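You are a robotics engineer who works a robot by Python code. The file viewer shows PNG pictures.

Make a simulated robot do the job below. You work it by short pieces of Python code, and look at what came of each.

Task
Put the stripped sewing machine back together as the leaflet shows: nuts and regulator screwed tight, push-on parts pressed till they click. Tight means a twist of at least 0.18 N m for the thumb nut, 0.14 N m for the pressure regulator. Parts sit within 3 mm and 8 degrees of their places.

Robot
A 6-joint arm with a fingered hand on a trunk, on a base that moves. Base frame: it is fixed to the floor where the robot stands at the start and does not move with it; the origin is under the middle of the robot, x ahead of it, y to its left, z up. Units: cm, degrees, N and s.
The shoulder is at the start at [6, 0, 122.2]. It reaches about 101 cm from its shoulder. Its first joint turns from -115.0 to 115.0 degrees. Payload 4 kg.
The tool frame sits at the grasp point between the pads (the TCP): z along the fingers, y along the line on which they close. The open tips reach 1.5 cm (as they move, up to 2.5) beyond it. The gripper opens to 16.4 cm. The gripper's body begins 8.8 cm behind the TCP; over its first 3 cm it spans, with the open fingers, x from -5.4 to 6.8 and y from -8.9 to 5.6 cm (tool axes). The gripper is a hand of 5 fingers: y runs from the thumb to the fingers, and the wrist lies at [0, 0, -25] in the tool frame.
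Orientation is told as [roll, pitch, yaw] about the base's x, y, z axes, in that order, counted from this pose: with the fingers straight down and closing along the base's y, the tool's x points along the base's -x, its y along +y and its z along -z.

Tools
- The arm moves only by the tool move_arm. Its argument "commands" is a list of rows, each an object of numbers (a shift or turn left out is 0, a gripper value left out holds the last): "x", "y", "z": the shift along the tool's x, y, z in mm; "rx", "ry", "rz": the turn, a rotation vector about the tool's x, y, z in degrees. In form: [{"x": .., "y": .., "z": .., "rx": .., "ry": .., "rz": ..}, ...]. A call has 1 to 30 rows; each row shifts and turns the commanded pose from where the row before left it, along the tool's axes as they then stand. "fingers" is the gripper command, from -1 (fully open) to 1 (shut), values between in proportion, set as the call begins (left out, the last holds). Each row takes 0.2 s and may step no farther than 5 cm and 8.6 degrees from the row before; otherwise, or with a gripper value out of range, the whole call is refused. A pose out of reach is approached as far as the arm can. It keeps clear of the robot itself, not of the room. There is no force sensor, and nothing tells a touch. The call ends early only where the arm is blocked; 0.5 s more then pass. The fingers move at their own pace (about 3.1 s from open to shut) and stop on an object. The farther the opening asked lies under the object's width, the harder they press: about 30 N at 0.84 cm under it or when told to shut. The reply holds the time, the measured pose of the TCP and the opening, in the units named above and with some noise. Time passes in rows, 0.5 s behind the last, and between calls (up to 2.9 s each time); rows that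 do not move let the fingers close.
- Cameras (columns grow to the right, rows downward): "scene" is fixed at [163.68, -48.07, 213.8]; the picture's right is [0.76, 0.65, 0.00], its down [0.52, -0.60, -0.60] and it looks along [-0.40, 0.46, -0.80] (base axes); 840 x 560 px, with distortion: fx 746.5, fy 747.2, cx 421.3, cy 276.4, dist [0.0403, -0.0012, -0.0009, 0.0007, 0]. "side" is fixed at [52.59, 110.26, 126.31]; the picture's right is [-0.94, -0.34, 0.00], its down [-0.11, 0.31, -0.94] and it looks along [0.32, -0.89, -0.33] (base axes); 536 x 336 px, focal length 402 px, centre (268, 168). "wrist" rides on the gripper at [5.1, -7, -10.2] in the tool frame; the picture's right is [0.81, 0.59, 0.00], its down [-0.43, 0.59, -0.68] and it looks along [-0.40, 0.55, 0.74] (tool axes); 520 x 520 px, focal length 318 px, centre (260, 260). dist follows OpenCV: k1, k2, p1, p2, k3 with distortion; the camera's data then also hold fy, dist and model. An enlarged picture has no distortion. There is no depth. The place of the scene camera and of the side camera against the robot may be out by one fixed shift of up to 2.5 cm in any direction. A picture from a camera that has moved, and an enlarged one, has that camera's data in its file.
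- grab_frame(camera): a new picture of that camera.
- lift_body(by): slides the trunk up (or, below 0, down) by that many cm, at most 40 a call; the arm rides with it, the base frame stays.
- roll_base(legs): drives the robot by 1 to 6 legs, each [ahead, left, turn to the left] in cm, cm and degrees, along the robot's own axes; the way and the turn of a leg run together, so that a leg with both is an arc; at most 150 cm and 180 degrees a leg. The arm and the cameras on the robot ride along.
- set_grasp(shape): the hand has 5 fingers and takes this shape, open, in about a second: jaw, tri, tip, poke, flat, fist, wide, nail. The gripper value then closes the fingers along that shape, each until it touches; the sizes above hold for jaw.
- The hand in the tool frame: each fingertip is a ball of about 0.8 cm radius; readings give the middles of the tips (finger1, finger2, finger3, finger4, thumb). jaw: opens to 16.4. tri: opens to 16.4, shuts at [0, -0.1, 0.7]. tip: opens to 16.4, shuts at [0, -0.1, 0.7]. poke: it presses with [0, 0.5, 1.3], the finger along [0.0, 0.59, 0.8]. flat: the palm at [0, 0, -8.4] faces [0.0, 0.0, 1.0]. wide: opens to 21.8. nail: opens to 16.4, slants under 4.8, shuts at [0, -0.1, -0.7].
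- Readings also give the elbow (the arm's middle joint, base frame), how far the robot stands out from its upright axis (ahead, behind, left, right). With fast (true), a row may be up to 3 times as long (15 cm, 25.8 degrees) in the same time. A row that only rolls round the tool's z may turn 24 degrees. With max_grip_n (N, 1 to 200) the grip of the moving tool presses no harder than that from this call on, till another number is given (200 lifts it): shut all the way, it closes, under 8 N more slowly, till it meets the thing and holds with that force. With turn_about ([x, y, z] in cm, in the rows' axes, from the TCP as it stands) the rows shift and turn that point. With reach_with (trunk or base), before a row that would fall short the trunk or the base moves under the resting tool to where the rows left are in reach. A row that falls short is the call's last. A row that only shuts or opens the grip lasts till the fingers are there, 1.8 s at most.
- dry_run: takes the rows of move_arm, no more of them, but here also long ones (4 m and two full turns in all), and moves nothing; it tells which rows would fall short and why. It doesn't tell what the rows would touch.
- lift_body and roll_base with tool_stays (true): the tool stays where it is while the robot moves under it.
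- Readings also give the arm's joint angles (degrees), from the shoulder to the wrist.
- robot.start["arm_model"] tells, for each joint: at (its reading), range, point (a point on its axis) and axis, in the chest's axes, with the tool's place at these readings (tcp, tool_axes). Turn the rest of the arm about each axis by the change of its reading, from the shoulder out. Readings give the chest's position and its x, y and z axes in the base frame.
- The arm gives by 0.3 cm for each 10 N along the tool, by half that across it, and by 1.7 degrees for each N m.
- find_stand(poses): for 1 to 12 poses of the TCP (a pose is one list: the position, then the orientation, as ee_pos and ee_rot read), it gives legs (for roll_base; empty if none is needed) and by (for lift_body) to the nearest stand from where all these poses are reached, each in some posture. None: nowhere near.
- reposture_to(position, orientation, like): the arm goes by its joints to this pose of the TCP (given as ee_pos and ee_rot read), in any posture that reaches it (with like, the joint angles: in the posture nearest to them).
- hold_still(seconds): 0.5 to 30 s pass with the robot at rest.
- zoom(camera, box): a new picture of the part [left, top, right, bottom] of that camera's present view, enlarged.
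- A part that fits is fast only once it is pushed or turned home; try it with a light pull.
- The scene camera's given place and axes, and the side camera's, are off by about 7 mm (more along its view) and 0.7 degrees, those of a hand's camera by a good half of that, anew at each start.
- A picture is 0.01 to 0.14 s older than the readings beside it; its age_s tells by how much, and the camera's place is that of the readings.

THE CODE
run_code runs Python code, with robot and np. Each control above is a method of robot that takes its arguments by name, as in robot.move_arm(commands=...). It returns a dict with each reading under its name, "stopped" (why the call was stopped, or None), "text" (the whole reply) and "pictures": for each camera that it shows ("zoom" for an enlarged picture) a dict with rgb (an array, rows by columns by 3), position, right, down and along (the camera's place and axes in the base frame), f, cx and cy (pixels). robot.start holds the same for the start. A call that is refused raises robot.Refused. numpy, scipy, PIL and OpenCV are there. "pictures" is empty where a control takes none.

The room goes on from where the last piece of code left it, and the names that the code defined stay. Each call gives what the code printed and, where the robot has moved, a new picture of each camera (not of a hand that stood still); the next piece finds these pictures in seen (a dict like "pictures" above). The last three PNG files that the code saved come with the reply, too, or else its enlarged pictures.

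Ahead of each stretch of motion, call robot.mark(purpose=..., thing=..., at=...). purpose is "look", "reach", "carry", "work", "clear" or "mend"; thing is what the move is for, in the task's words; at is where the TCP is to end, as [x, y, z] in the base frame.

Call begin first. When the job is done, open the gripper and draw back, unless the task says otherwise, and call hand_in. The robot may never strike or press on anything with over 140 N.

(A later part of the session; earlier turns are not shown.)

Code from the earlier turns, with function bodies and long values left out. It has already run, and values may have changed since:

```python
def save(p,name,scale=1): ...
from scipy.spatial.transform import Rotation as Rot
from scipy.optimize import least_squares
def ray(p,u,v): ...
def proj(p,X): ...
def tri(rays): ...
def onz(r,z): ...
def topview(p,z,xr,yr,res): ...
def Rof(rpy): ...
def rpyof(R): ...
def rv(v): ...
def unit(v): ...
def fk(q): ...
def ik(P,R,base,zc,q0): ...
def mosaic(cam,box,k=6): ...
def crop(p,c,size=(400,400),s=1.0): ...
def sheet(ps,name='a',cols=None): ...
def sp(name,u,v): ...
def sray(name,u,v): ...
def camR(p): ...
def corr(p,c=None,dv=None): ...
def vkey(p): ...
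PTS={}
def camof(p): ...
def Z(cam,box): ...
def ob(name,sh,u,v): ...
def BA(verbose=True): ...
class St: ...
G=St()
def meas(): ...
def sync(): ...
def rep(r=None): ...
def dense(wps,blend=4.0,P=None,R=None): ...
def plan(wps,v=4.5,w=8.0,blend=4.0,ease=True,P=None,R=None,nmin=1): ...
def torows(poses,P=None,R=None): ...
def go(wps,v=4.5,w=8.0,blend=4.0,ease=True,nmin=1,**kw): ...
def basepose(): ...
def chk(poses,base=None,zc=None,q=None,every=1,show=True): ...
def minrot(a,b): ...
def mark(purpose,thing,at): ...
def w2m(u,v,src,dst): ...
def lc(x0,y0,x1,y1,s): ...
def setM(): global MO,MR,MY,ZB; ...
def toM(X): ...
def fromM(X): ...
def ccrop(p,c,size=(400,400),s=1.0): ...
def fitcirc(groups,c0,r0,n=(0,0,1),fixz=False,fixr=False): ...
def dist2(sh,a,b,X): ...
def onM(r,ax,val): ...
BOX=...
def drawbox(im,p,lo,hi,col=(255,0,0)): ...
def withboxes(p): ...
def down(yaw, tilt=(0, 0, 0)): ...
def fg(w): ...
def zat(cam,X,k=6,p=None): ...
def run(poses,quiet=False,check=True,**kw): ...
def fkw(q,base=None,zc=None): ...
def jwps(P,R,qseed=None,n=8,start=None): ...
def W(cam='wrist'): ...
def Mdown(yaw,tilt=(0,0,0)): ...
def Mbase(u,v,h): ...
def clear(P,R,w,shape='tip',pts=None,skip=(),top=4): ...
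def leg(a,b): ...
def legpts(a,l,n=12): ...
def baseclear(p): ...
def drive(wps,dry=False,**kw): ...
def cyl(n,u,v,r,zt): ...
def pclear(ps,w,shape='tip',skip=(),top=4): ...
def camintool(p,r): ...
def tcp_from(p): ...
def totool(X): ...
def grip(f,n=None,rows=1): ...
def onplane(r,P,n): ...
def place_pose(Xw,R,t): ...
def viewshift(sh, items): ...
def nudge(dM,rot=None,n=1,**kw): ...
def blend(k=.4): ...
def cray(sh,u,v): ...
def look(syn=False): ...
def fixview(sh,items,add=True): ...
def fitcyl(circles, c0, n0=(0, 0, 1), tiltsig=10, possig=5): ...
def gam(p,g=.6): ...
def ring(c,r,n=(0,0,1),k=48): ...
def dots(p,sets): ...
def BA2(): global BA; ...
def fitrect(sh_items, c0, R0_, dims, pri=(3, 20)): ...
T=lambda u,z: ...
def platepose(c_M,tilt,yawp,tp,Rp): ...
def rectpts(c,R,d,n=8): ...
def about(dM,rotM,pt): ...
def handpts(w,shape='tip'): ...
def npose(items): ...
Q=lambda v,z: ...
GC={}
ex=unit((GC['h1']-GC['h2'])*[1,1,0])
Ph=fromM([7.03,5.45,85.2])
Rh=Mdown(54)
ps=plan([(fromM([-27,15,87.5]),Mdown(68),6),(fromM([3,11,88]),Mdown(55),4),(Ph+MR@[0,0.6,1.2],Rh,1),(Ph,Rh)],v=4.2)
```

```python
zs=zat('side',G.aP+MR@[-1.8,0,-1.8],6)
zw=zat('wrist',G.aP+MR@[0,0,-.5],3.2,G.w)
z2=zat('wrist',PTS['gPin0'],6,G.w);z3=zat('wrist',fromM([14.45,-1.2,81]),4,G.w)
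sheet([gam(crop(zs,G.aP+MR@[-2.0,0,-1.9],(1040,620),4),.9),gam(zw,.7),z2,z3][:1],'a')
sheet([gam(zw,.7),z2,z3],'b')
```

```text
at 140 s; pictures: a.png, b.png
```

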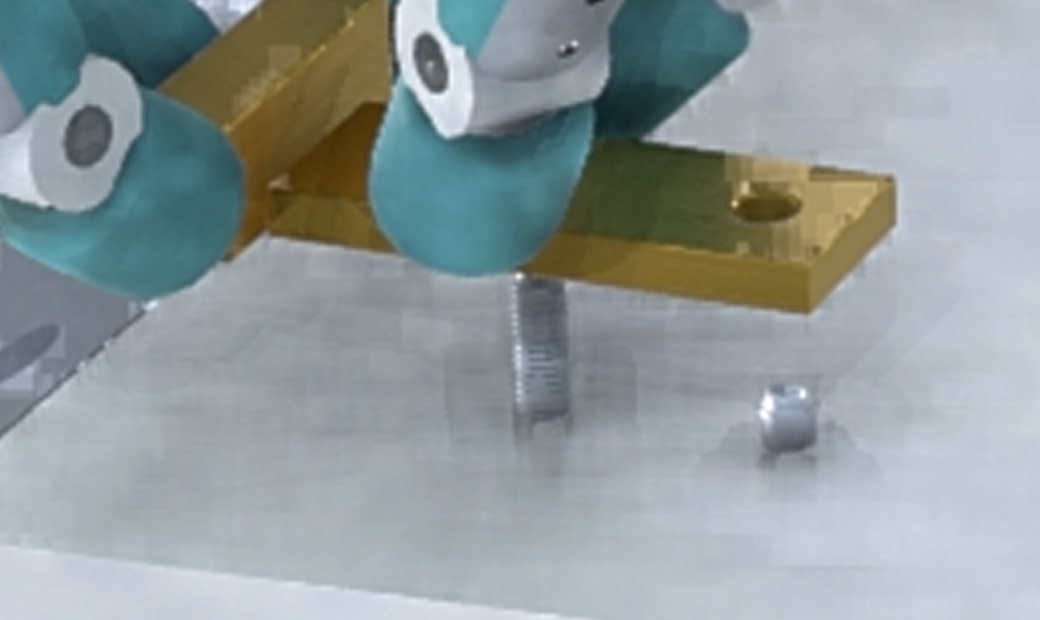

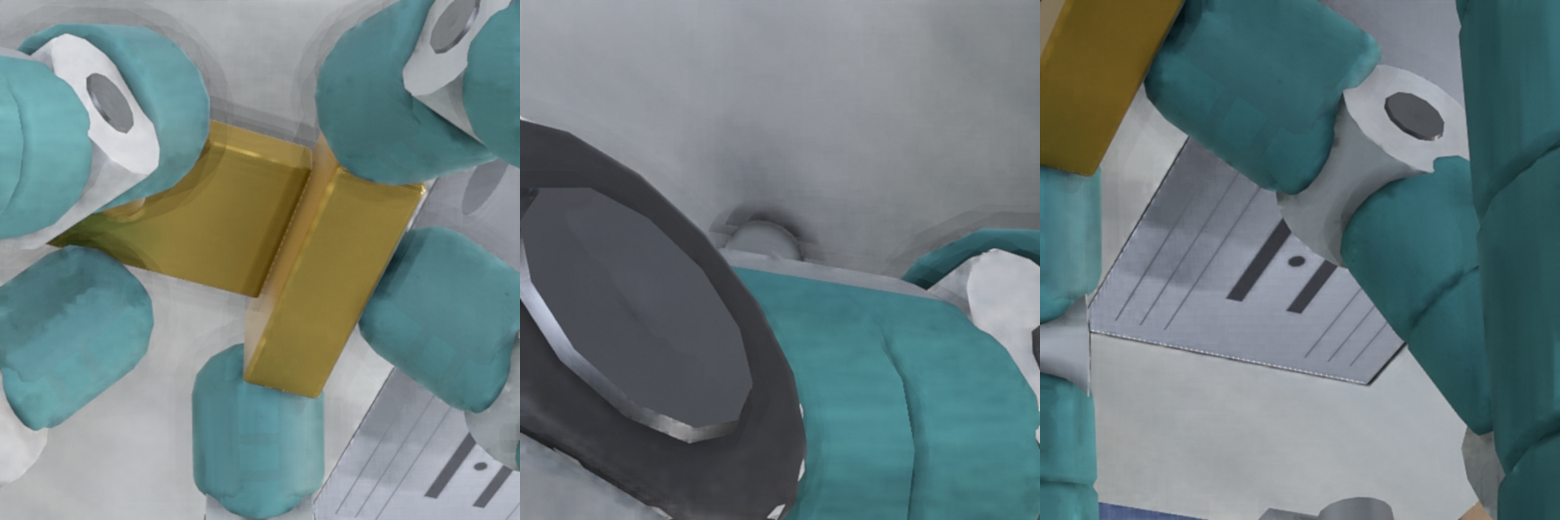

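```python
def fitpose(items,c0,R0_,pri=(3,20),sig=None,show=True):
    rs=[(cray(it[0],*it[1]),np.array(it[2],float),(None if len(it)<4 else np.array(it[3],float))) for it in items]
    def f(x):
        R=rv(x[3:])@R0_;o_=[]
        for (o,d),k,e in rs:
            X=x[:3]+R@k
            o_.append(np.cross(X-o,d)/.02 if e is None else [(X-o)@unit(np.cross(d,R@e))/.02])
        return np.r_[np.concatenate(o_),(x[:3]-c0)/np.array(pri[0]),x[3:]/np.array(pri[1])]
    s=least_squares(f,np.r_[c0,0,0,0]);R=rv(s.x[3:])@R0_
    if show: print('  pose M',toM(s.x[:3]),'rot M',np.degrees(Rot.from_matrix(MR.T@R).as_rotvec()).round(2),'res %.3f'%(np.abs(s.fun[:-6]).max()*.02))
    return s.x[:3],R
fixview('b',[('npBL',(1369,384)),(fromM([14.46,-1.2,81]),(1297,261)),('gPin0',(763,252))],add=False)
gi=[('b',(246,381),(2.4,-2,1)),('b',(320,398),(3.6,-2,1)),('b',(424,185),(3.6,2,1)),('b',(337,166),(2.4,2,1)),('b',(258,297),(2.4,-1.2,0)),('b',(310,168),(2.4,1.2,0)),('b',(311,150),(2.4,1.2,-.6)),('b',(130,267),(0,-1.2,0),(1,0,0)),('b',(215,122),(0,1.2,-.6),(1,0,0))]
si=[('a',(767,203),(-2.8,0,0)),('a',(808,266),(-3.8,1.2,0)),('a',(808,313),(-3.8,1.2,-.6)),('a',(894,178),(-3.8,-1.2,0)),('a',(270,235),(2.4,1.2,-.6)),('a',(232,261),(2.4,2,-.6)),('a',(226,132),(2.4,2,1))]
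c0=G.aP+MR@[-2.06,0,-1.2]
fitpose(gi,c0,MR);fitpose(si,c0,MR);c,Rr=fitpose(gi+si,c0,MR)
print('h1 bottom',toM(c+Rr@[0,0,-.6]),'h2 bottom',toM(c+Rr@[-2.8,0,-.6]))
print('side: pin top',onM(cray('a',787,388),1,5.45),'stud',onM(cray('a',540,290),1,5.45),onM(cray('a',543,415),1,5.45))
```

```text
view shift M [ 0.12 -0.08 -0.09] res 0.019
  tcp [ 7.16  5.41 84.89] dev [ 0.13 -0.04 -0.31]
  pose M [ 5.21  5.16 83.44] rot M [-0.98 -0.68  1.09] res 0.034
  pose M [ 5.46  4.73 83.43] rot M [-0.22 -2.06  0.48] res 0.044
  pose M [ 5.12  5.41 83.74] rot M [ 0.73 -1.77  1.12] res 0.073
h1 bottom [ 5.14  5.41 83.14] h2 bottom [ 2.34  5.36 83.05]
side: pin top [ 2.17  5.45 81.6 ] stud [ 4.97  5.45 82.4 ] [ 5.03  5.45 80.93]
at 140 s; pictures: none, as the robot has not moved
```

```python
P1,R1=about([-0.17,0.05,0],[0,0,-1.0],c)
run([(P1+[0,0,-.1],R1),(P1+[0,0,-.35],R1),(P1+[0,0,-.7],R1),(P1+[0,0,-1.1],R1)],quiet=True)
look();print(G.r['fingertips'])
zs=zat('side',G.aP+MR@[-1.8,0,-1.8],6);zw=zat('wrist',G.aP+MR@[0,0,-.5],3.2,G.w)
sheet([gam(crop(zs,G.aP+MR@[-2.0,0,-1.4],(1040,520),4),.9),gam(zw,.7)],'a')
```

```text
true M [ 6.95  5.48 83.93] z-axis [-0.003, -0.003, -1.0] yaw 53.3 dev [ 0.09  0.01 -0.17] [-0.18  0.15  0.28] w 4.27
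[[2.47, -0.99, 0.43], [1.21, 1.84, 0.34], [-1.67, 2.18, 0.41], [-2.51, -0.46, 0.43], [0.03, -2.55, 0.44]]
at 141 s; pictures: scene, wrist, side
```

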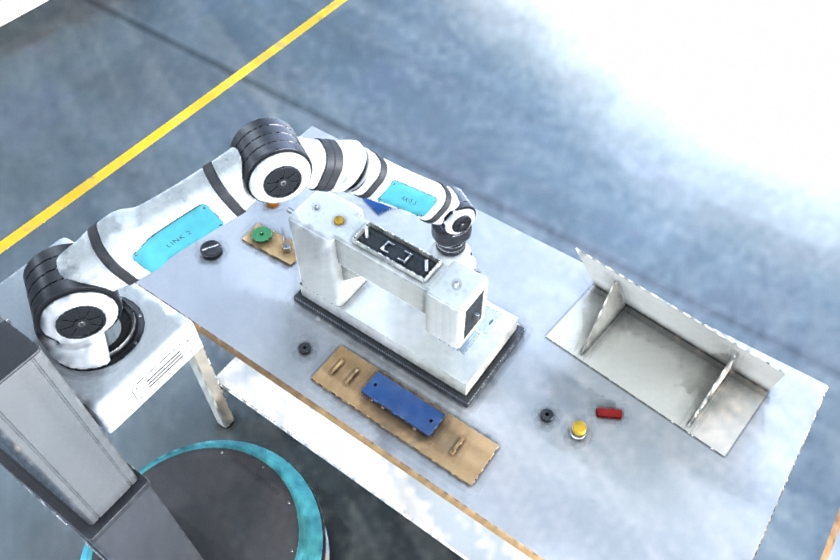

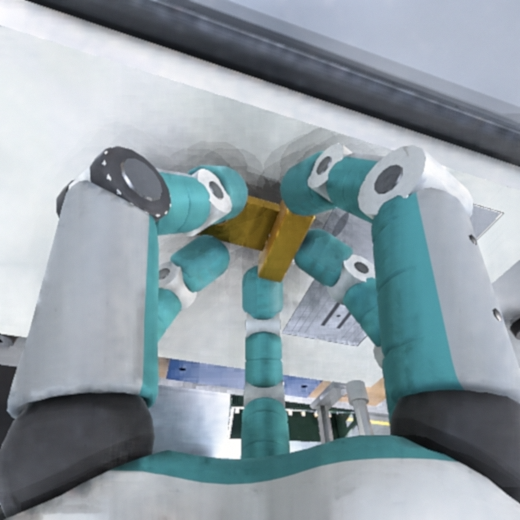

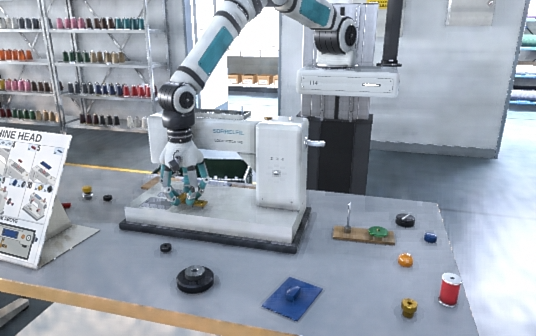

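View /workdir/runs/start0/a.png

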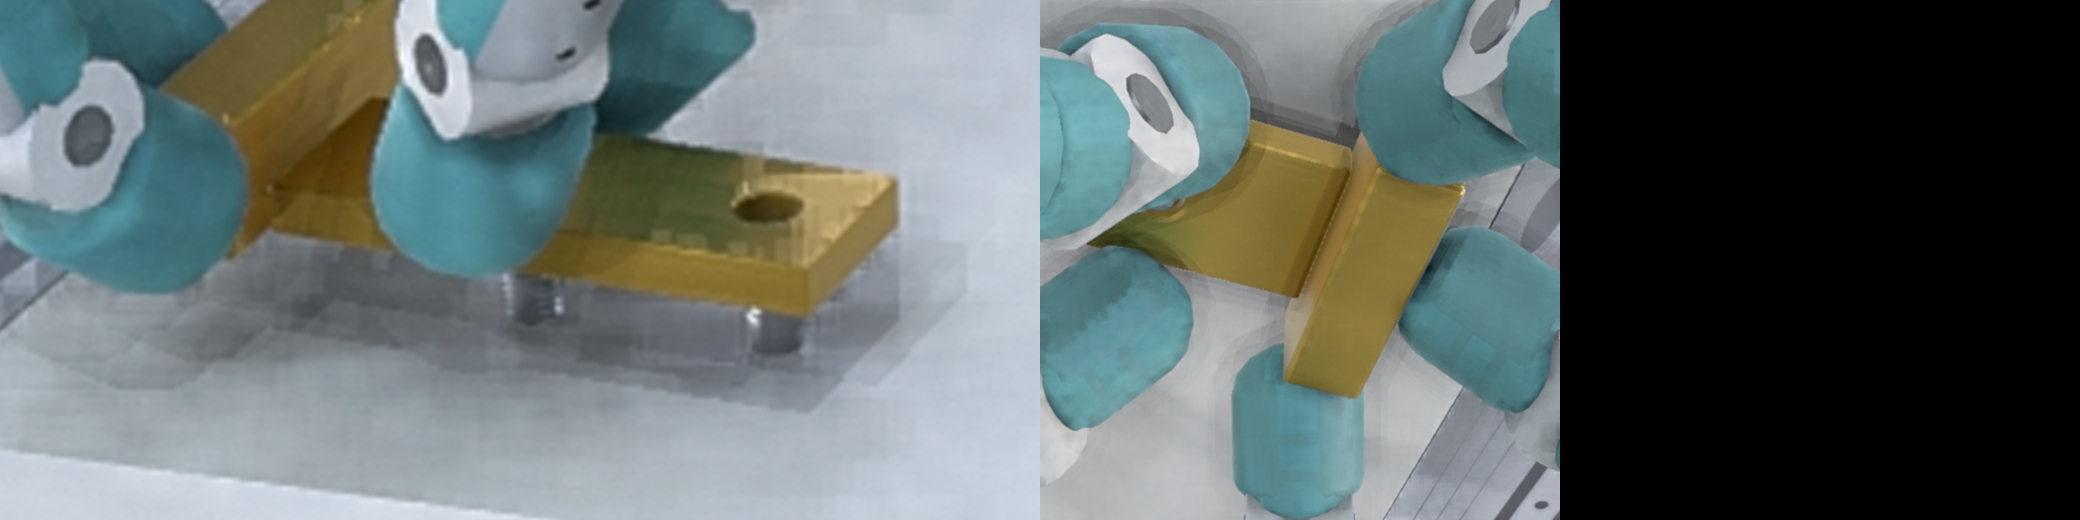

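```python
P1,R1=G.P,G.R
run([(P1+MR@[-.02,0,-.35],R1),(P1+MR@[-.03,0,-.7],R1),(P1+MR@[-.03,0,-1.0],R1),(P1+MR@[-.03,0,-1.15],R1)],quiet=True)
look();print(G.r['fingertips'])
zs=zat('side',G.aP+MR@[-1.8,0,-1.8],6);zw=zat('wrist',G.aP+MR@[0,0,-.5],3.2,G.w)
sheet([gam(crop(zs,G.aP+MR@[-2.0,0,-1.2],(900,520),4),.9),gam(zw,.7)],'a')
```

```text
true M [ 6.87  5.52 82.9 ] z-axis [-0.004, -0.005, -1.0] yaw 53.4 dev [ 0.04  0.06 -0.05] [-0.28  0.21  0.44] w 4.36
[[2.57, -0.73, 0.56], [1.39, 1.86, 0.39], [-1.5, 2.15, 0.47], [-2.51, -0.49, 0.39], [0.03, -2.55, 0.44]]
at 142 s; pictures: scene, wrist, side, a.png
```

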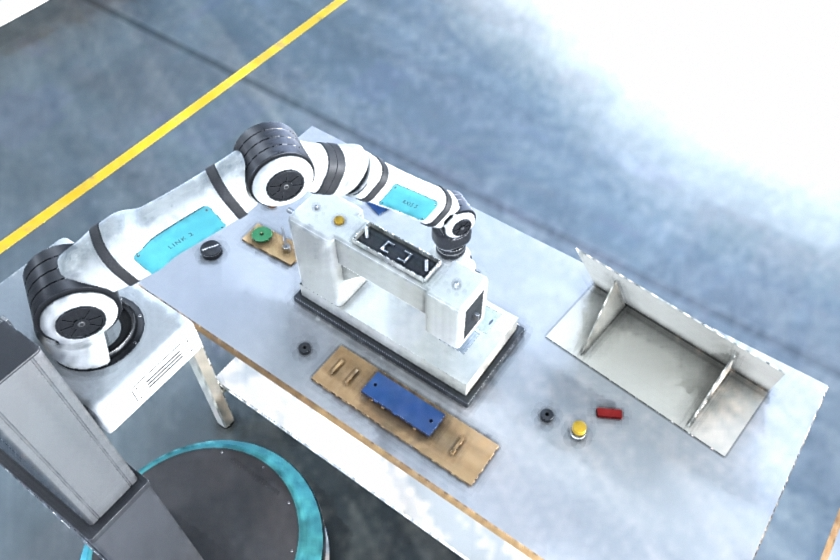

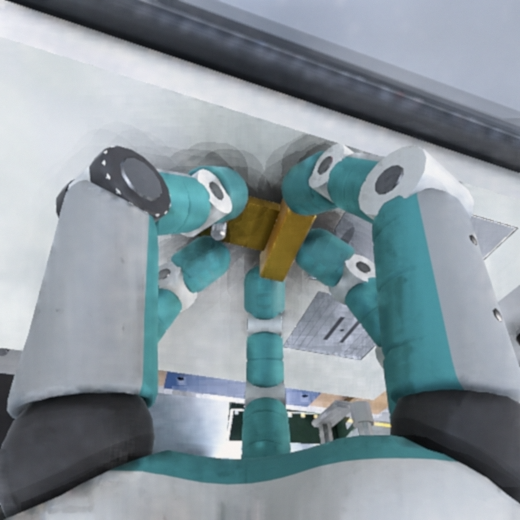

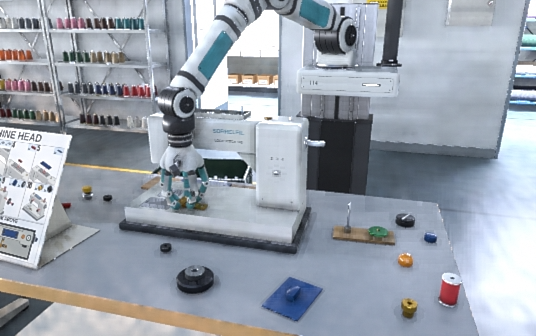

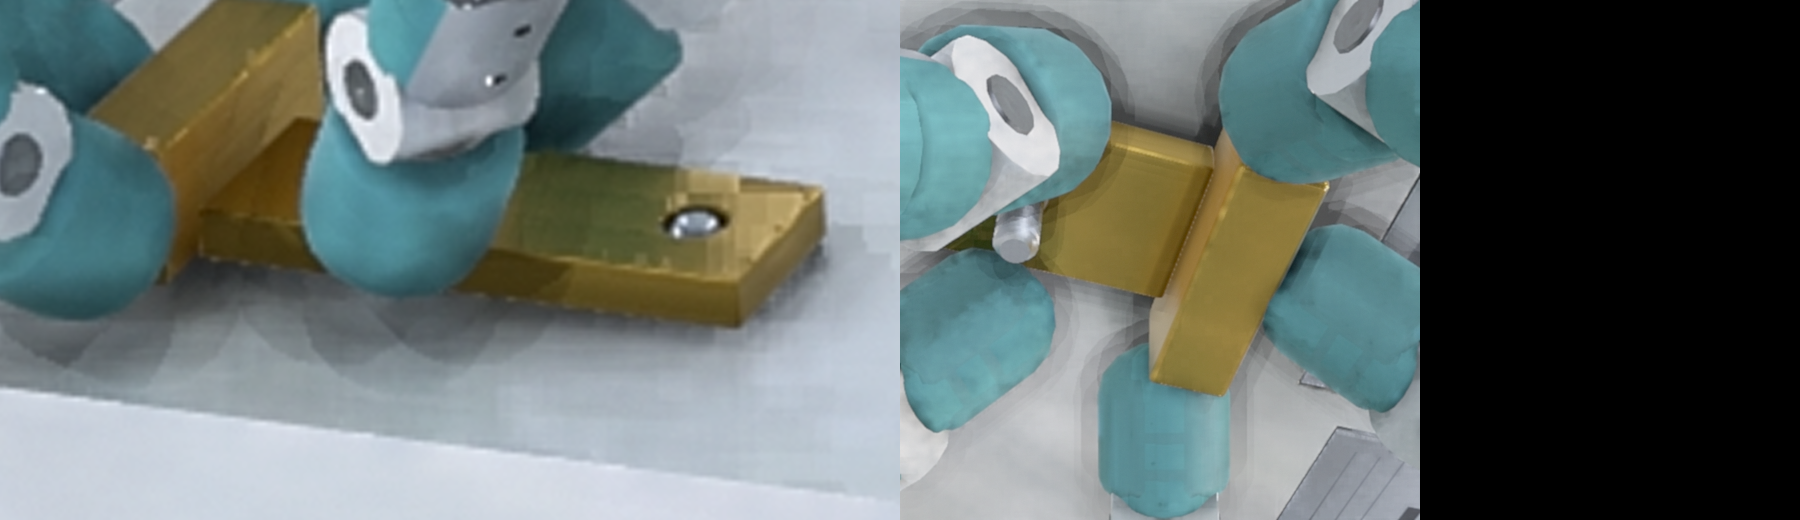

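```python
BOX['guide']=([1.1,4.2,81],[7.4,6.7,81.65]);BOX['fence']=([7.35,3.45,81],[8.6,7.45,82.65])
ps=plan([(G.P+MR@[-.2,0.3,2.4],Mdown(54),1),(fromM([5.5,10.5,91]),Mdown(54),4),(fromM([4,10,108]),Mdown(50),5),(fromM([2,0,113]),Mdown(45))],v=4.5)
pclear(ps,6.2,'jaw',top=6)
mark('clear','seam guide',ps[-1][0]);grip(fg(6.2),rows=1)
run(ps);look()
sheet([G.w,zat('wrist',fromM([1.4,-4.75,103.3]),3,G.w),zat('side',fromM([5,5.5,81.5]),6)],'a')
```

```text
10 rows, ikerr 0.00 q end [ 26.  26.   0.  89.  -0.  64. 109.] min [24. 26.  0. 65. -0. 46. 99.] max [ 28.  62.   0.  89.  -0.  67. 109.] [(0.91, 'tstud', 'palm', 0), (1.19, 'head', 'f3', 0), (1.22, 'head', 'palm', 0), (1.39, 'arm', 'palm', 0), (1.43, 'fence', 'f3', 0), (1.65, 'arm', 'f3', 0)]
  w 6.19 [[3.6, -1.18, 0.65], [2.23, 3.11, 0.53], [-2.24, 3.12, 0.66], [-3.65, -1.2, 0.64], [0.02, -3.91, 0.57]] None 143.7
t 146.8 pos [101.06  21.9  113.15] rot [-0.3, -0.1, -129.8] w 6.2 err [-0.18 -0.09  0.15] [ 0.12  0.29 -0.  ] q [26.3, 26.0, 0.0, 89.5, 0.2, 64.4, 108.8] stop None
  true M [  1.82   0.11 113.02] z-axis [-0.002, 0.002, -1.0] yaw 45.0 dev [-0.18  0.11  0.02] [0.14 0.1  0.01] w 6.2
at 147 s; pictures: scene, wrist, side, a.png
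```

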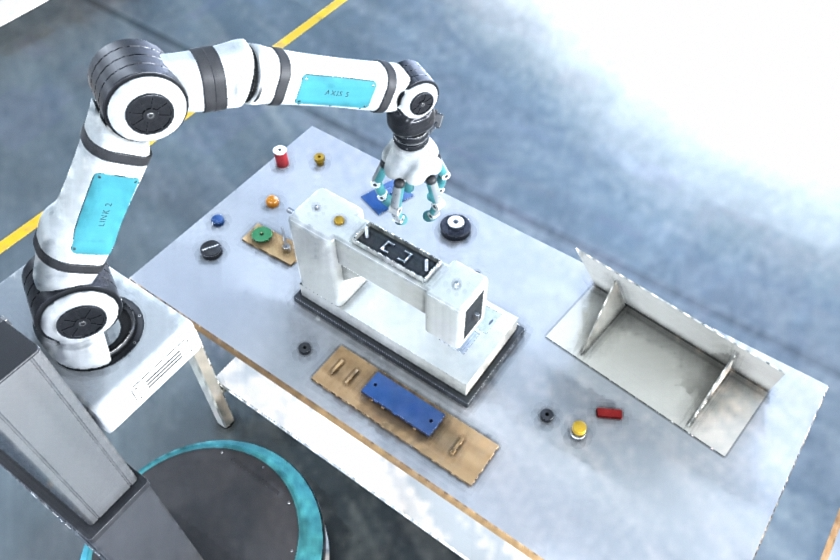

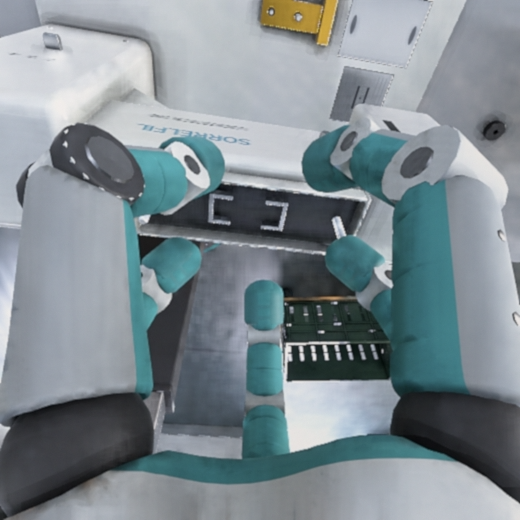

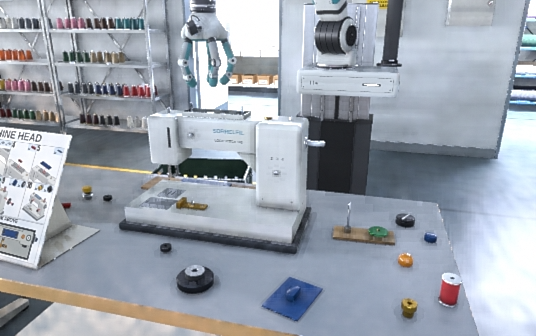

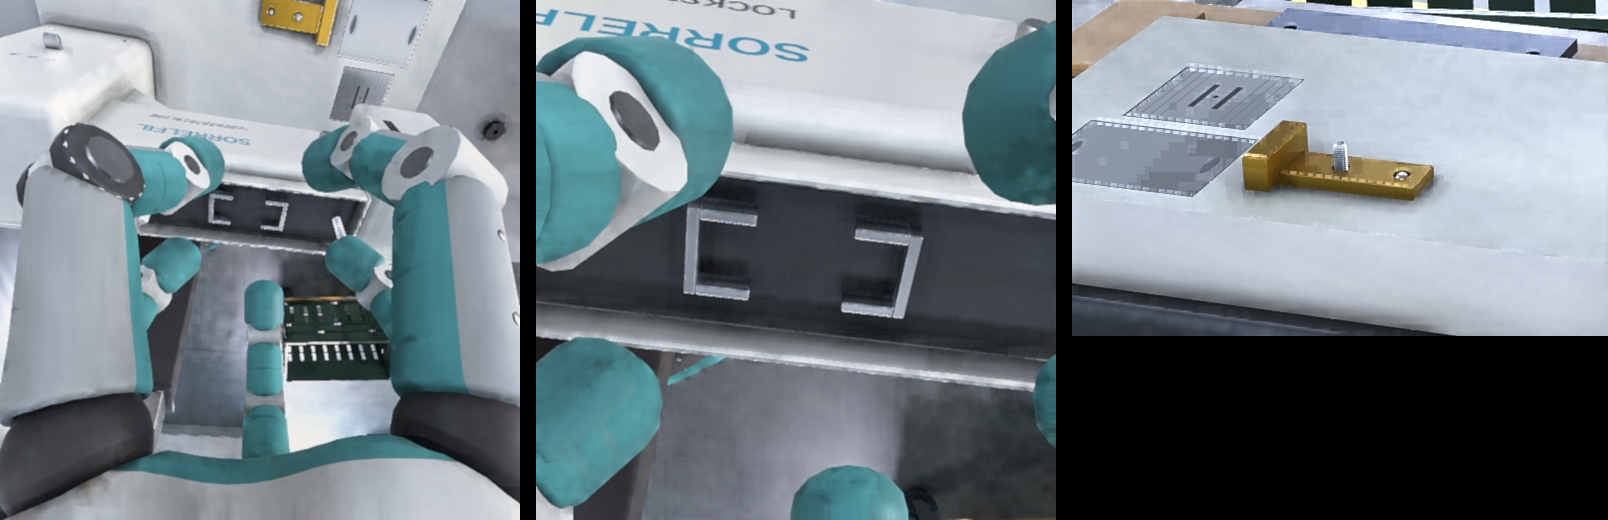

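```python
B0=fromM([1.4,-4.75,103.3])
zw=zat('wrist',B0,5,G.w);zs=zat('scene',B0,6);zk=zat('scene',fromM([47.5,4.3,75.3]),6);zk2=zat('side',fromM([47.5,4.3,75.3]),6)
sheet([crop(zw,B0,(760,520),1.6),crop(zs,B0,(760,520),3.2),crop(zk,fromM([47.5,4.3,75.3]),(760,520),4),crop(zk2,fromM([47.5,4.3,75.3]),(760,520),4)],'a',2)
z1=zat('wrist',fromM([5,5.5,81.5]),5,G.w);z2=zat('wrist',PTS['studL']-[0,0,1.5],5,G.w);z3=zat('wrist',fromM([-16.16,1.2,90.77]),6,G.w)
sheet([z1,z2,z3],'b');G.zDial2=z3
```

```text
at 147 s; pictures: a.png, b.png
```

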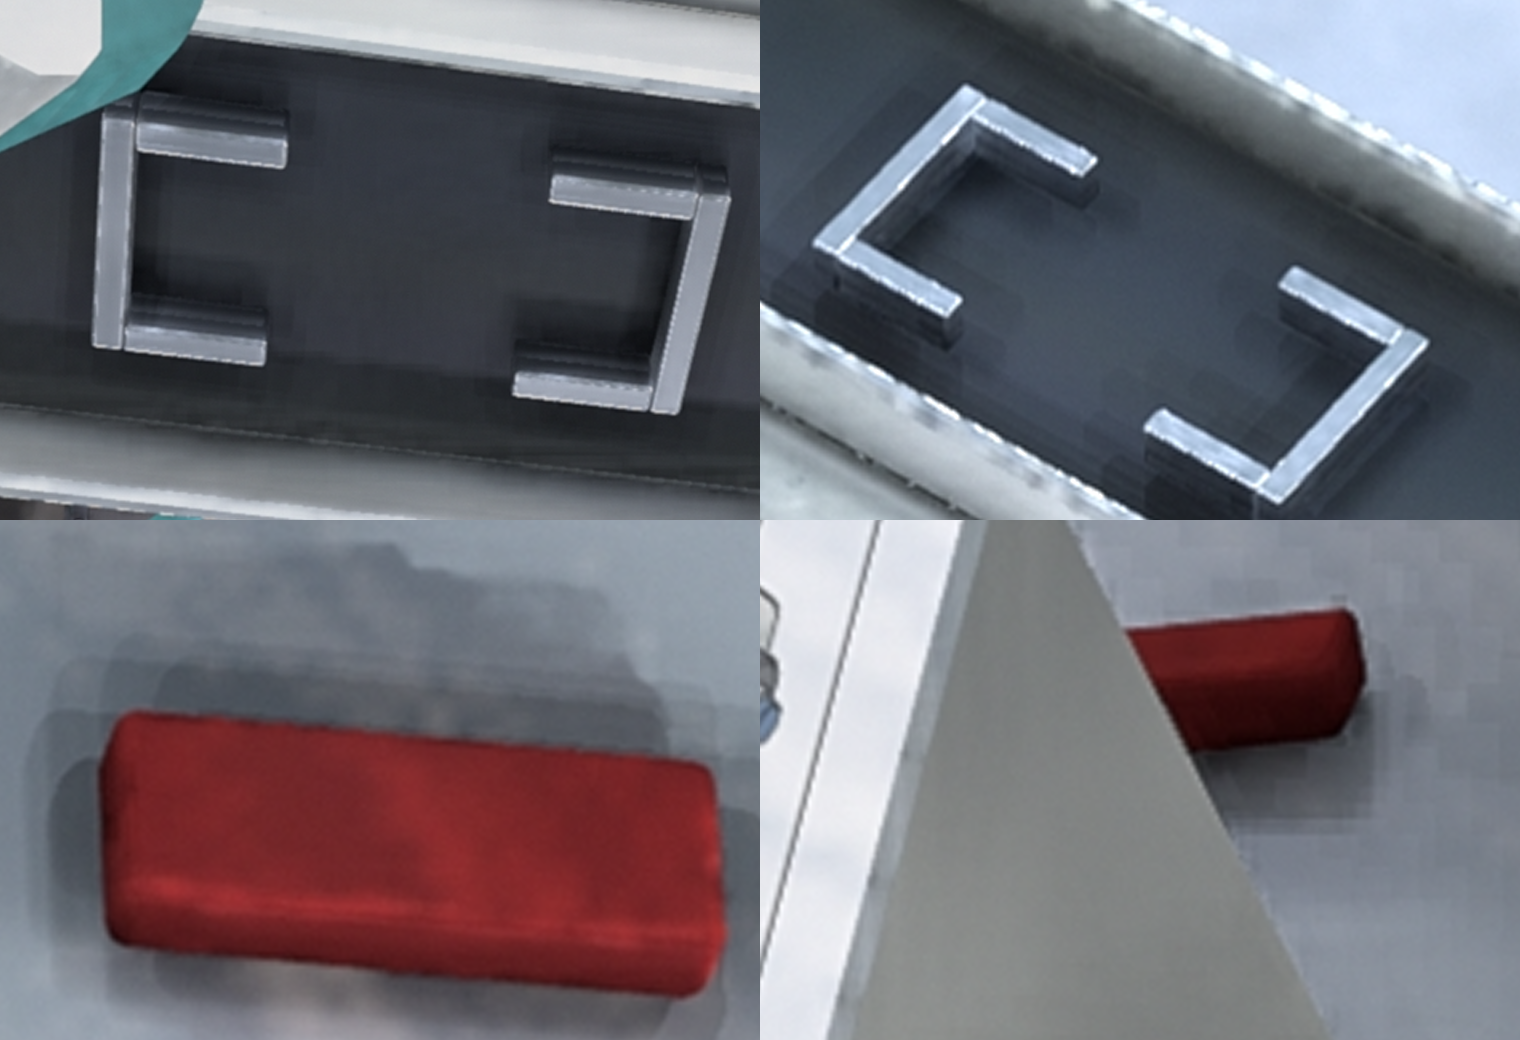

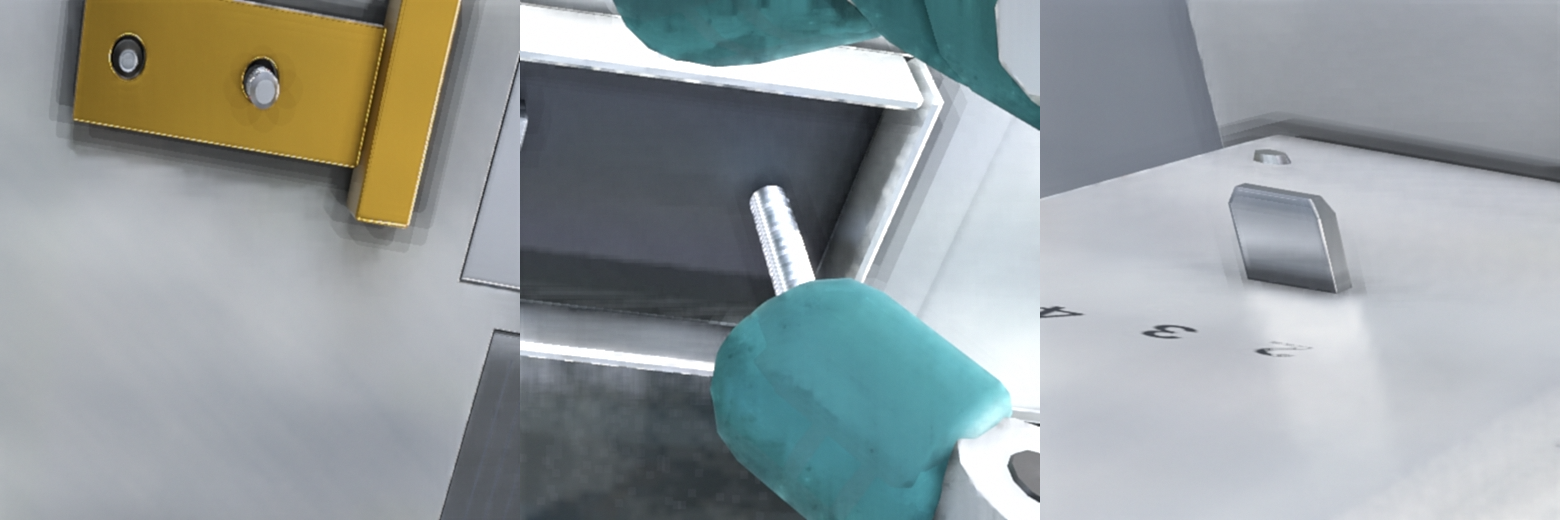

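```python
fixview('b',[('gStudT',(262,88)),('gPinT',(128,60)),('slBR',(461,281)),('npFR',(495,330))])
br={'brFR':[(104,113),(967,85)],'brBR':[(94,346),(814,243)],'brFL':[(731,197),(1428,340)],'brBL':[(679,414),(1281,503)]}
for k,v in br.items():
    X,e=tri([cray('a',*uv) for uv in v]);print(k,toM(X),e);PTS[k]=X
    for uv in v: ob(k,'a',*uv)
for a,b in [((135,150),(975,115)),((126,325),(853,240)),((693,219),(1391,342)),((653,390),(1270,468)),((286,167),(1085,177))]:
    X,e=tri([cray('a',*a),cray('a',*b)]);print('inner',toM(X),e)
print('floor',onM(cray('a',1085,207),1,toM(X)[1]),onM(cray('a',1085,177),1,toM(X)[1]))
for uv in [(118,712),(715,763),(725,930),(125,880)]: print('wick top',toM(onz(cray('a',*uv),75.7)))
for uv in [(112,942),(705,997)]: print('wick bot',toM(onz(cray('a',*uv),74.75)))
print(toM(tri([cray('a',118,712),cray('a',1325,660)])[0]),toM(tri([cray('a',125,880),cray('a',1352,610)])[0]))
print('stud base',toM(onz(cray('b',767,200),103)),'rimFL',toM(onz(cray('b',943,99),103.97)))
```

```text
view shift M [-0.01 -0.07 -0.27] res 0.052
  tcp [  1.8    0.04 112.75] dev [-0.2   0.04 -0.25]
brFR [ -1.39  -3.52 103.3 ] [0.06 0.06]
brBR [ -1.37  -6.05 103.32] [0.07 0.07]
brFL [  4.28  -3.53 103.32] [0.05 0.05]
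brBL [  4.31  -6.02 103.31] [0.04 0.04]
inner [ -1.08  -3.82 103.34] [0.05 0.05]
inner [ -1.08  -5.78 103.3 ] [0.07 0.07]
inner [  4.    -3.79 103.34] [0.03 0.03]
inner [  3.99  -5.75 103.34] [0.05 0.05]
inner [  0.27  -3.81 103.31] [0.04 0.04]
floor [  0.21  -3.81 102.83] [  0.22  -3.81 103.3 ]
wick top [44.8   3.71 75.7 ]
wick top [49.1   6.18 75.7 ]
wick top [49.86  4.82 75.7 ]
wick top [45.57  2.34 75.7 ]
wick bot [45.66  2.3  74.75]
wick bot [49.95  4.72 74.75]
[44.85  3.64 75.87] [45.61  2.28 75.84]
stud base [  8.33  -4.59 103.  ] rimFL [  9.83  -1.94 103.97]
at 147 s; pictures: none, as the robot has not moved
```

```python
sc=dict(robot.grab_frame(camera='scene')['pictures']['scene'],cam='scene');si_=dict(robot.grab_frame(camera='side')['pictures']['side'],cam='side')
sheet([sc,si_],'c')
for uv in [(546,337),(727,452),(583,351),(688,424)]: print(uv,toM(onz(cray('c',*uv),75)))
print('top corner',toM(tri([cray('c',577,249),cray('c',840+72,135)])[0]))
for uv,u in [((614,281),36.5),((734,353),63)]: print(onM(cray('c',*uv),0,u))
print(onM(cray('c',781,373),2,102.5))
```

```text
(546, 337) [27.85 13.05 75.  ]
(727, 452) [69.62 10.13 75.  ]
(583, 351) [36.09 14.52 75.  ]
(688, 424) [61.14 11.37 75.  ]
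top corner [ 28.37  16.96 101.34]
[36.5  19.66 94.54]
[63.   47.99 55.62]
[ 69.2   11.68 102.5 ]
at 147 s; pictures: c.png
```

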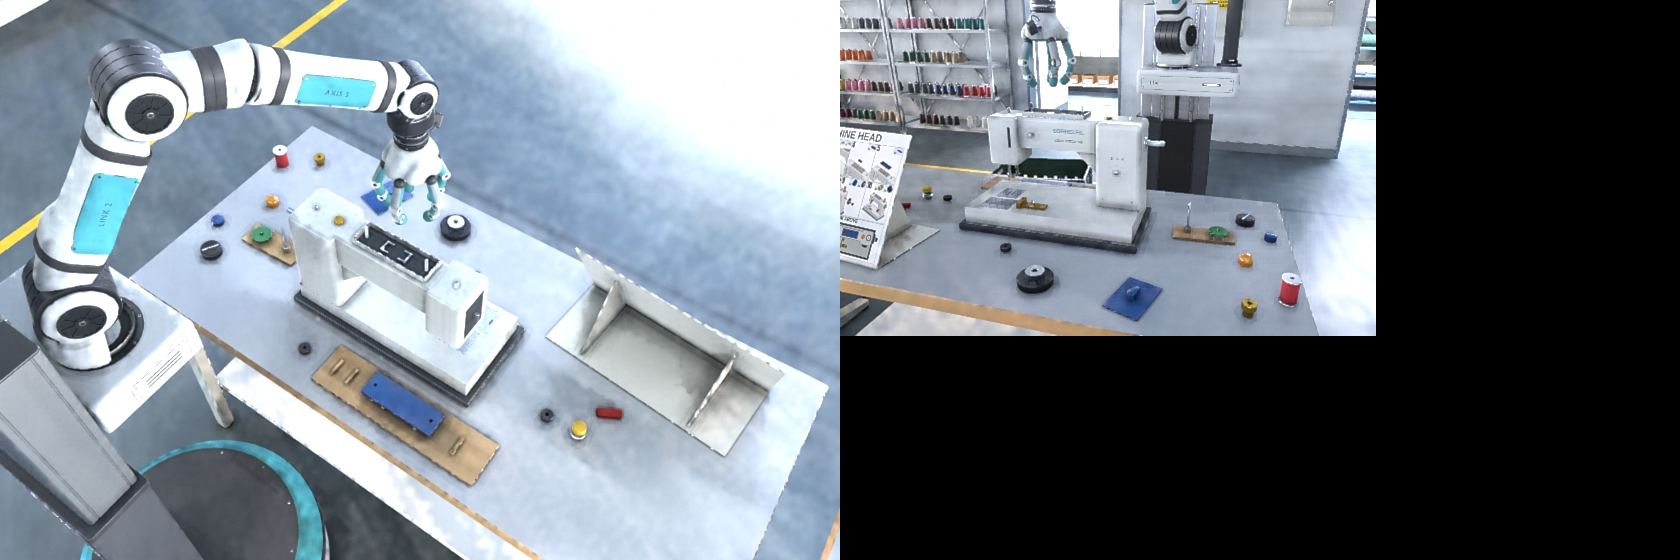

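```python
BOX['leaflet']=([28,13.3,74.6],[73,29,102]);BOX['leafbase']=([28,10,74.6],[71,29,75.1]);BOX['strut2']=([60.5,11,74.6],[62.5,29,95])
st=Mbase(10,-56.5,90)
chk([(fromM(p),Mdown(y)) for p,y in [([47.9,4.5,76.4],84),([2,-4.8,105],54),([12.5,-18.8,77.5],90),([37.4,-3.8,76.5],90),([-12.7,-20,76.5],90),([6.4,17.7,76.5],90),([5,5.5,83.5],54),([-5.6,-4.8,107],90),([8.4,-4.8,107],90)]],base=st,zc=122.2)
mark('reach','felt wick',fromM([35,0.5,113]))
drive([st]);look()
K0=fromM([47.35,4.25,75.3])
sheet([G.w,zat('wrist',K0,5,G.w)],'c')
```

```text
0 [146.5  30.6  76.4] [34. 76.  0. 58. -0. 46. 62.] e0.00
1 [101.7  17.2 105. ] [-10.  17.   0. 116.  -0.  47. 136.] e0.00
2 [113.4   4.2  77.5] [  4.  48.   0. 133.   2.  -1.  84.] e0.00
3 [136.8  21.4  76.5] [30. 61.  0. 93. -0. 26. 60.] e0.00
4 [88.4  0.7 76.5] [-37.  51.   0. 123.   0.   6. 127.] e0.00
5 [104.   40.   76.5] [-3. 79.  0. 52. -0. 49. 93.] e0.00
6 [103.7  27.7  83.5] [ -5.  54.   0.  93.  -0.  34. 131.] e0.00
7 [ 94.1  16.5 107. ] [-19.  18.   0. 111.  -0.  51. 109.] e0.00
8 [108.1  17.8 107. ] [ -2.  15.   0. 116.  -0.  49.  92.] e0.00
[0.75, -33.2, -0.19] clear 3.7
base M [ 10.83 -56.54] 90.2 tcp M [ 35.84   1.06 113.17] None 149.4
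  true M [ 35.79   1.05 112.89] z-axis [-0.004, 0.003, -1.0] yaw 44.9 dev [-0.06 -0.01 -0.28] [ 0.03 -0.06 -0.19] w 6.2
at 149 s; pictures: scene, wrist, side, c.png
```

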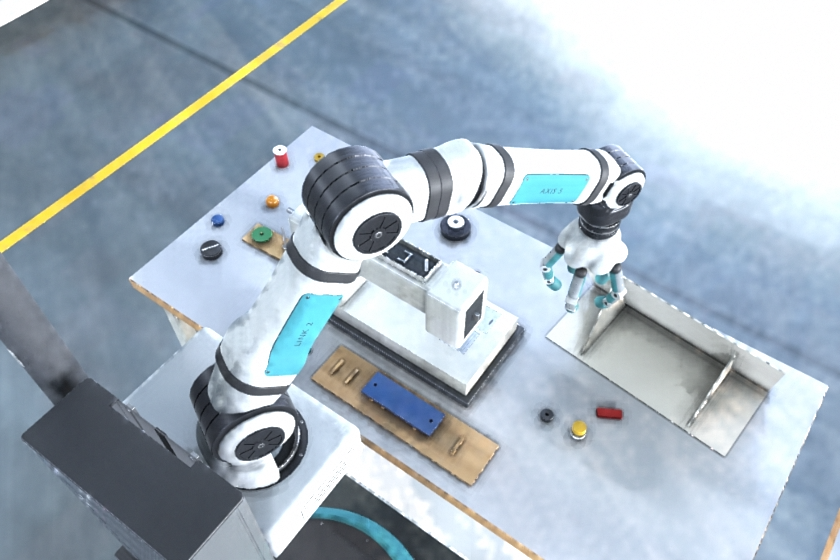

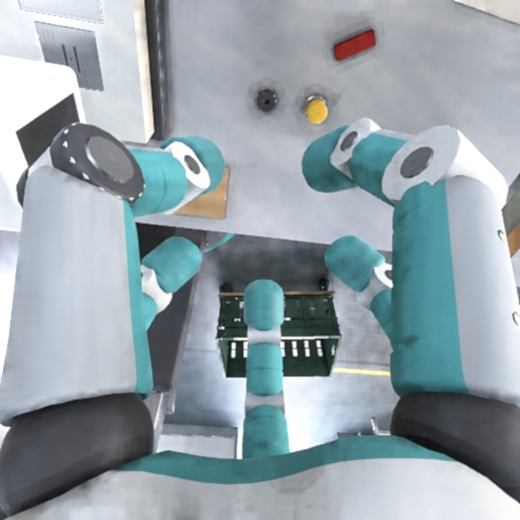

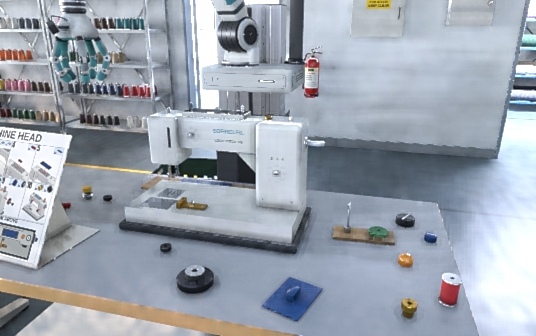

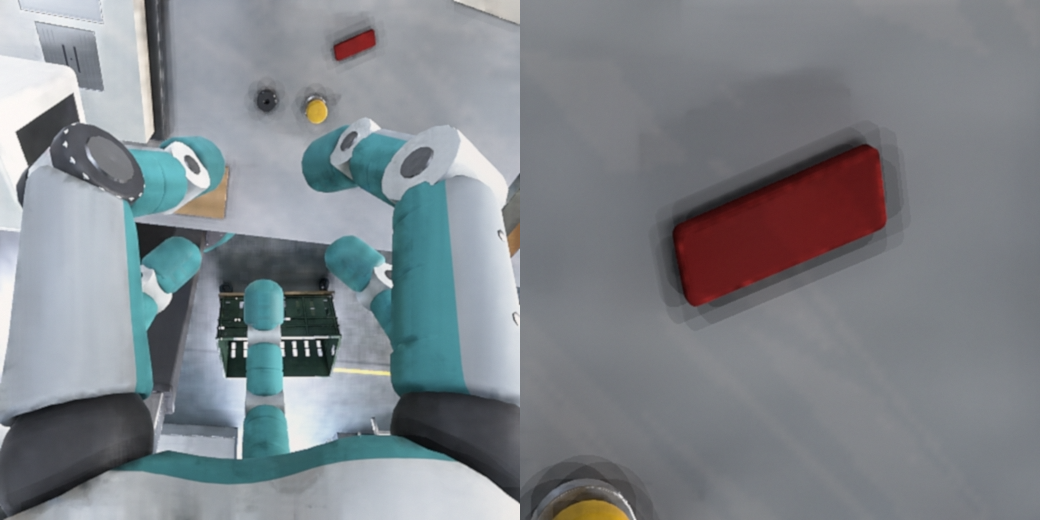

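```python
for uv in [(676,228),(877,143),(887,225),(692,309)]: print(toM(onz(cray('c',*uv),75.7)))
blend(.6)
kax=29.8;ek=MR@rv([0,0,kax])[:,0]
Pk=fromM([47.35,4.25,76.42])+ek*0.6;Rk=Mdown(54+kax)
BOX.pop('wick')
ps=plan([(Pk+MR@[-2,-2,14],Mdown(75),8),(Pk+[0,0,2.8],Rk)],v=4.5)
pclear(ps+[(Pk,Rk)],5.6,'jaw',top=8,skip=('table',))
mark('reach','felt wick',Pk);run(ps,fingers=fg(5.6));look()
sheet([G.w,zat('wrist',K0,3,G.w),zat('side',K0,6)],'c')
```

```text
[44.68  3.88 75.7 ]
[48.98  6.28 75.7 ]
[49.88  4.73 75.7 ]
[45.62  2.25 75.7 ]
11 rows, ikerr 0.00 q end [34. 76.  0. 59. -0. 45. 62.] min [27. 29.  0. 59. -0. 45. 62.] max [ 34.  76.   0.  89.   0.  62. 105.] [(-0.18, 'leaflet', 'cam', 9), (0.56, 'tens', 'f4', 10), (0.9, 'leafbase', 'f1', 10), (1.73, 'leaflet', 'f1', 9), (2.62, 'leafbase', 'f2', 10), (3.18, 'leaflet', 'palm', 9), (3.55, 'leaflet', 'forearm', 10), (4.12, 'leafbase', 'thumb', 10)]
t 152.3 pos [146.76  30.6   79.34] rot [0.1, 0.1, -91.3] w 5.59 err [ 0.25 -0.08  0.12] [ 0.1 -0.1 -0.3] q [34.4, 71.0, 0.0, 63.3, 0.1, 45.4, 62.3] stop None
  true M [48.03  4.5  79.36] z-axis [0.001, 0.003, -1.0] yaw 83.5 dev [ 0.16 -0.05  0.14] [ 0.2  -0.03 -0.27] w 5.59
at 152 s; pictures: scene, wrist, side, c.png
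```

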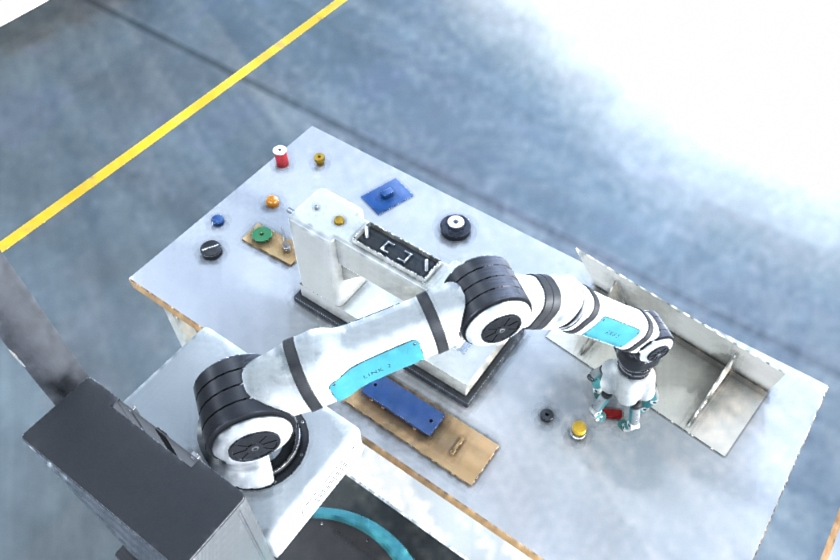

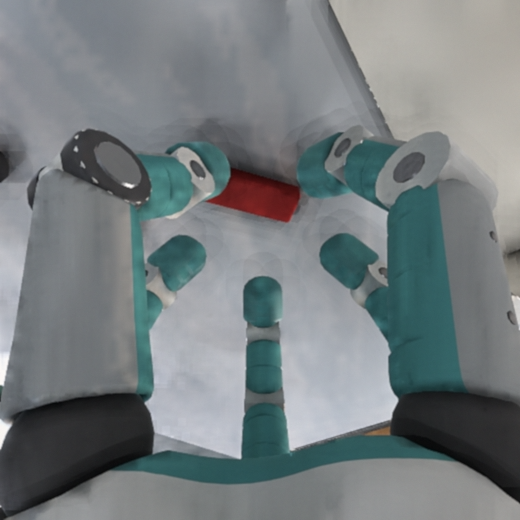

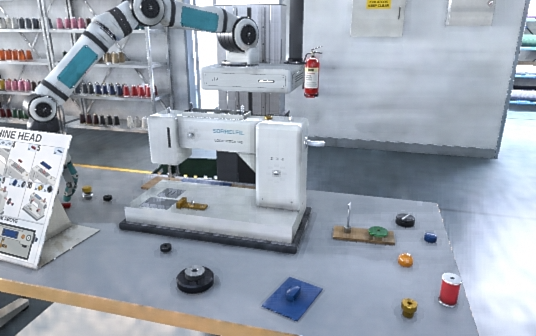

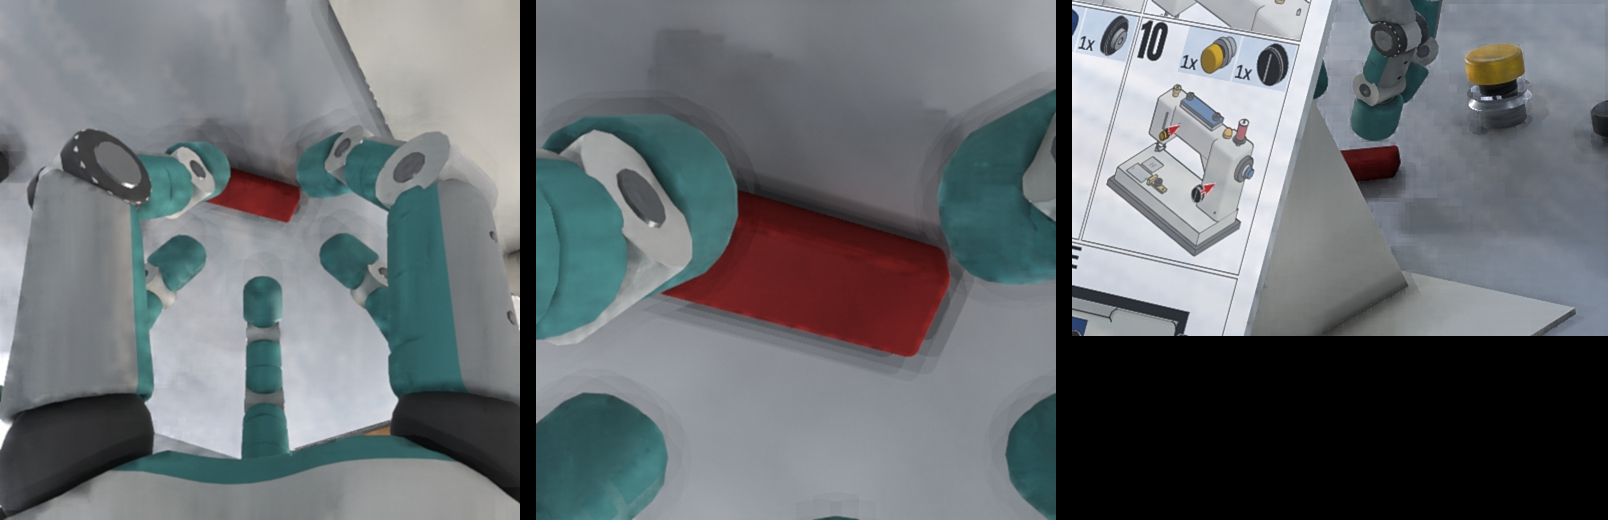

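```python
ey_=np.cross([0,0,1],ek)
for uv,z in [((668,293),75.68),((915,358),75.68),((951,277),75.68),((740,191),74.78),((943,246),74.78)]:
    X=onz(cray('c',*uv),z);print(toM(X),np.round([(X-G.aP)@ek,(X-G.aP)@ey_],2))
```

```text
[46.16  2.38 75.68] [-2.68 -0.91]
[50.09  4.58 75.68] [ 1.83 -0.95]
[49.21  6.09 75.68] [1.8  0.79]
[45.99  4.26 74.78] [-1.9  0.8]
[49.12  6.1  74.78] [1.73 0.85]
at 152 s; pictures: none, as the robot has not moved
```

```python
go([(G.P-ey_*.07+[0,0,-2.92],G.R)],v=1.6,quiet=True)
grip(fg(1.5),6,rows=3)
look()
sheet([G.w,zat('wrist',K0,3,G.w),zat('side',K0,6)],'c')
```

```text
w 3.35 [[1.63, -0.59, 0.3], [1.49, 1.95, 0.52], [-0.95, 1.36, 0.3], [-2.4, -0.63, 0.57], [-0.01, -2.34, 0.63]] None 154.6
  true M [48.06  4.42 76.42] z-axis [0.001, 0.002, -1.0] yaw 83.7 dev [ 0.15 -0.07  0.12] [ 0.1  -0.05 -0.07] w 3.35
at 155 s; pictures: scene, wrist, side, c.png
```

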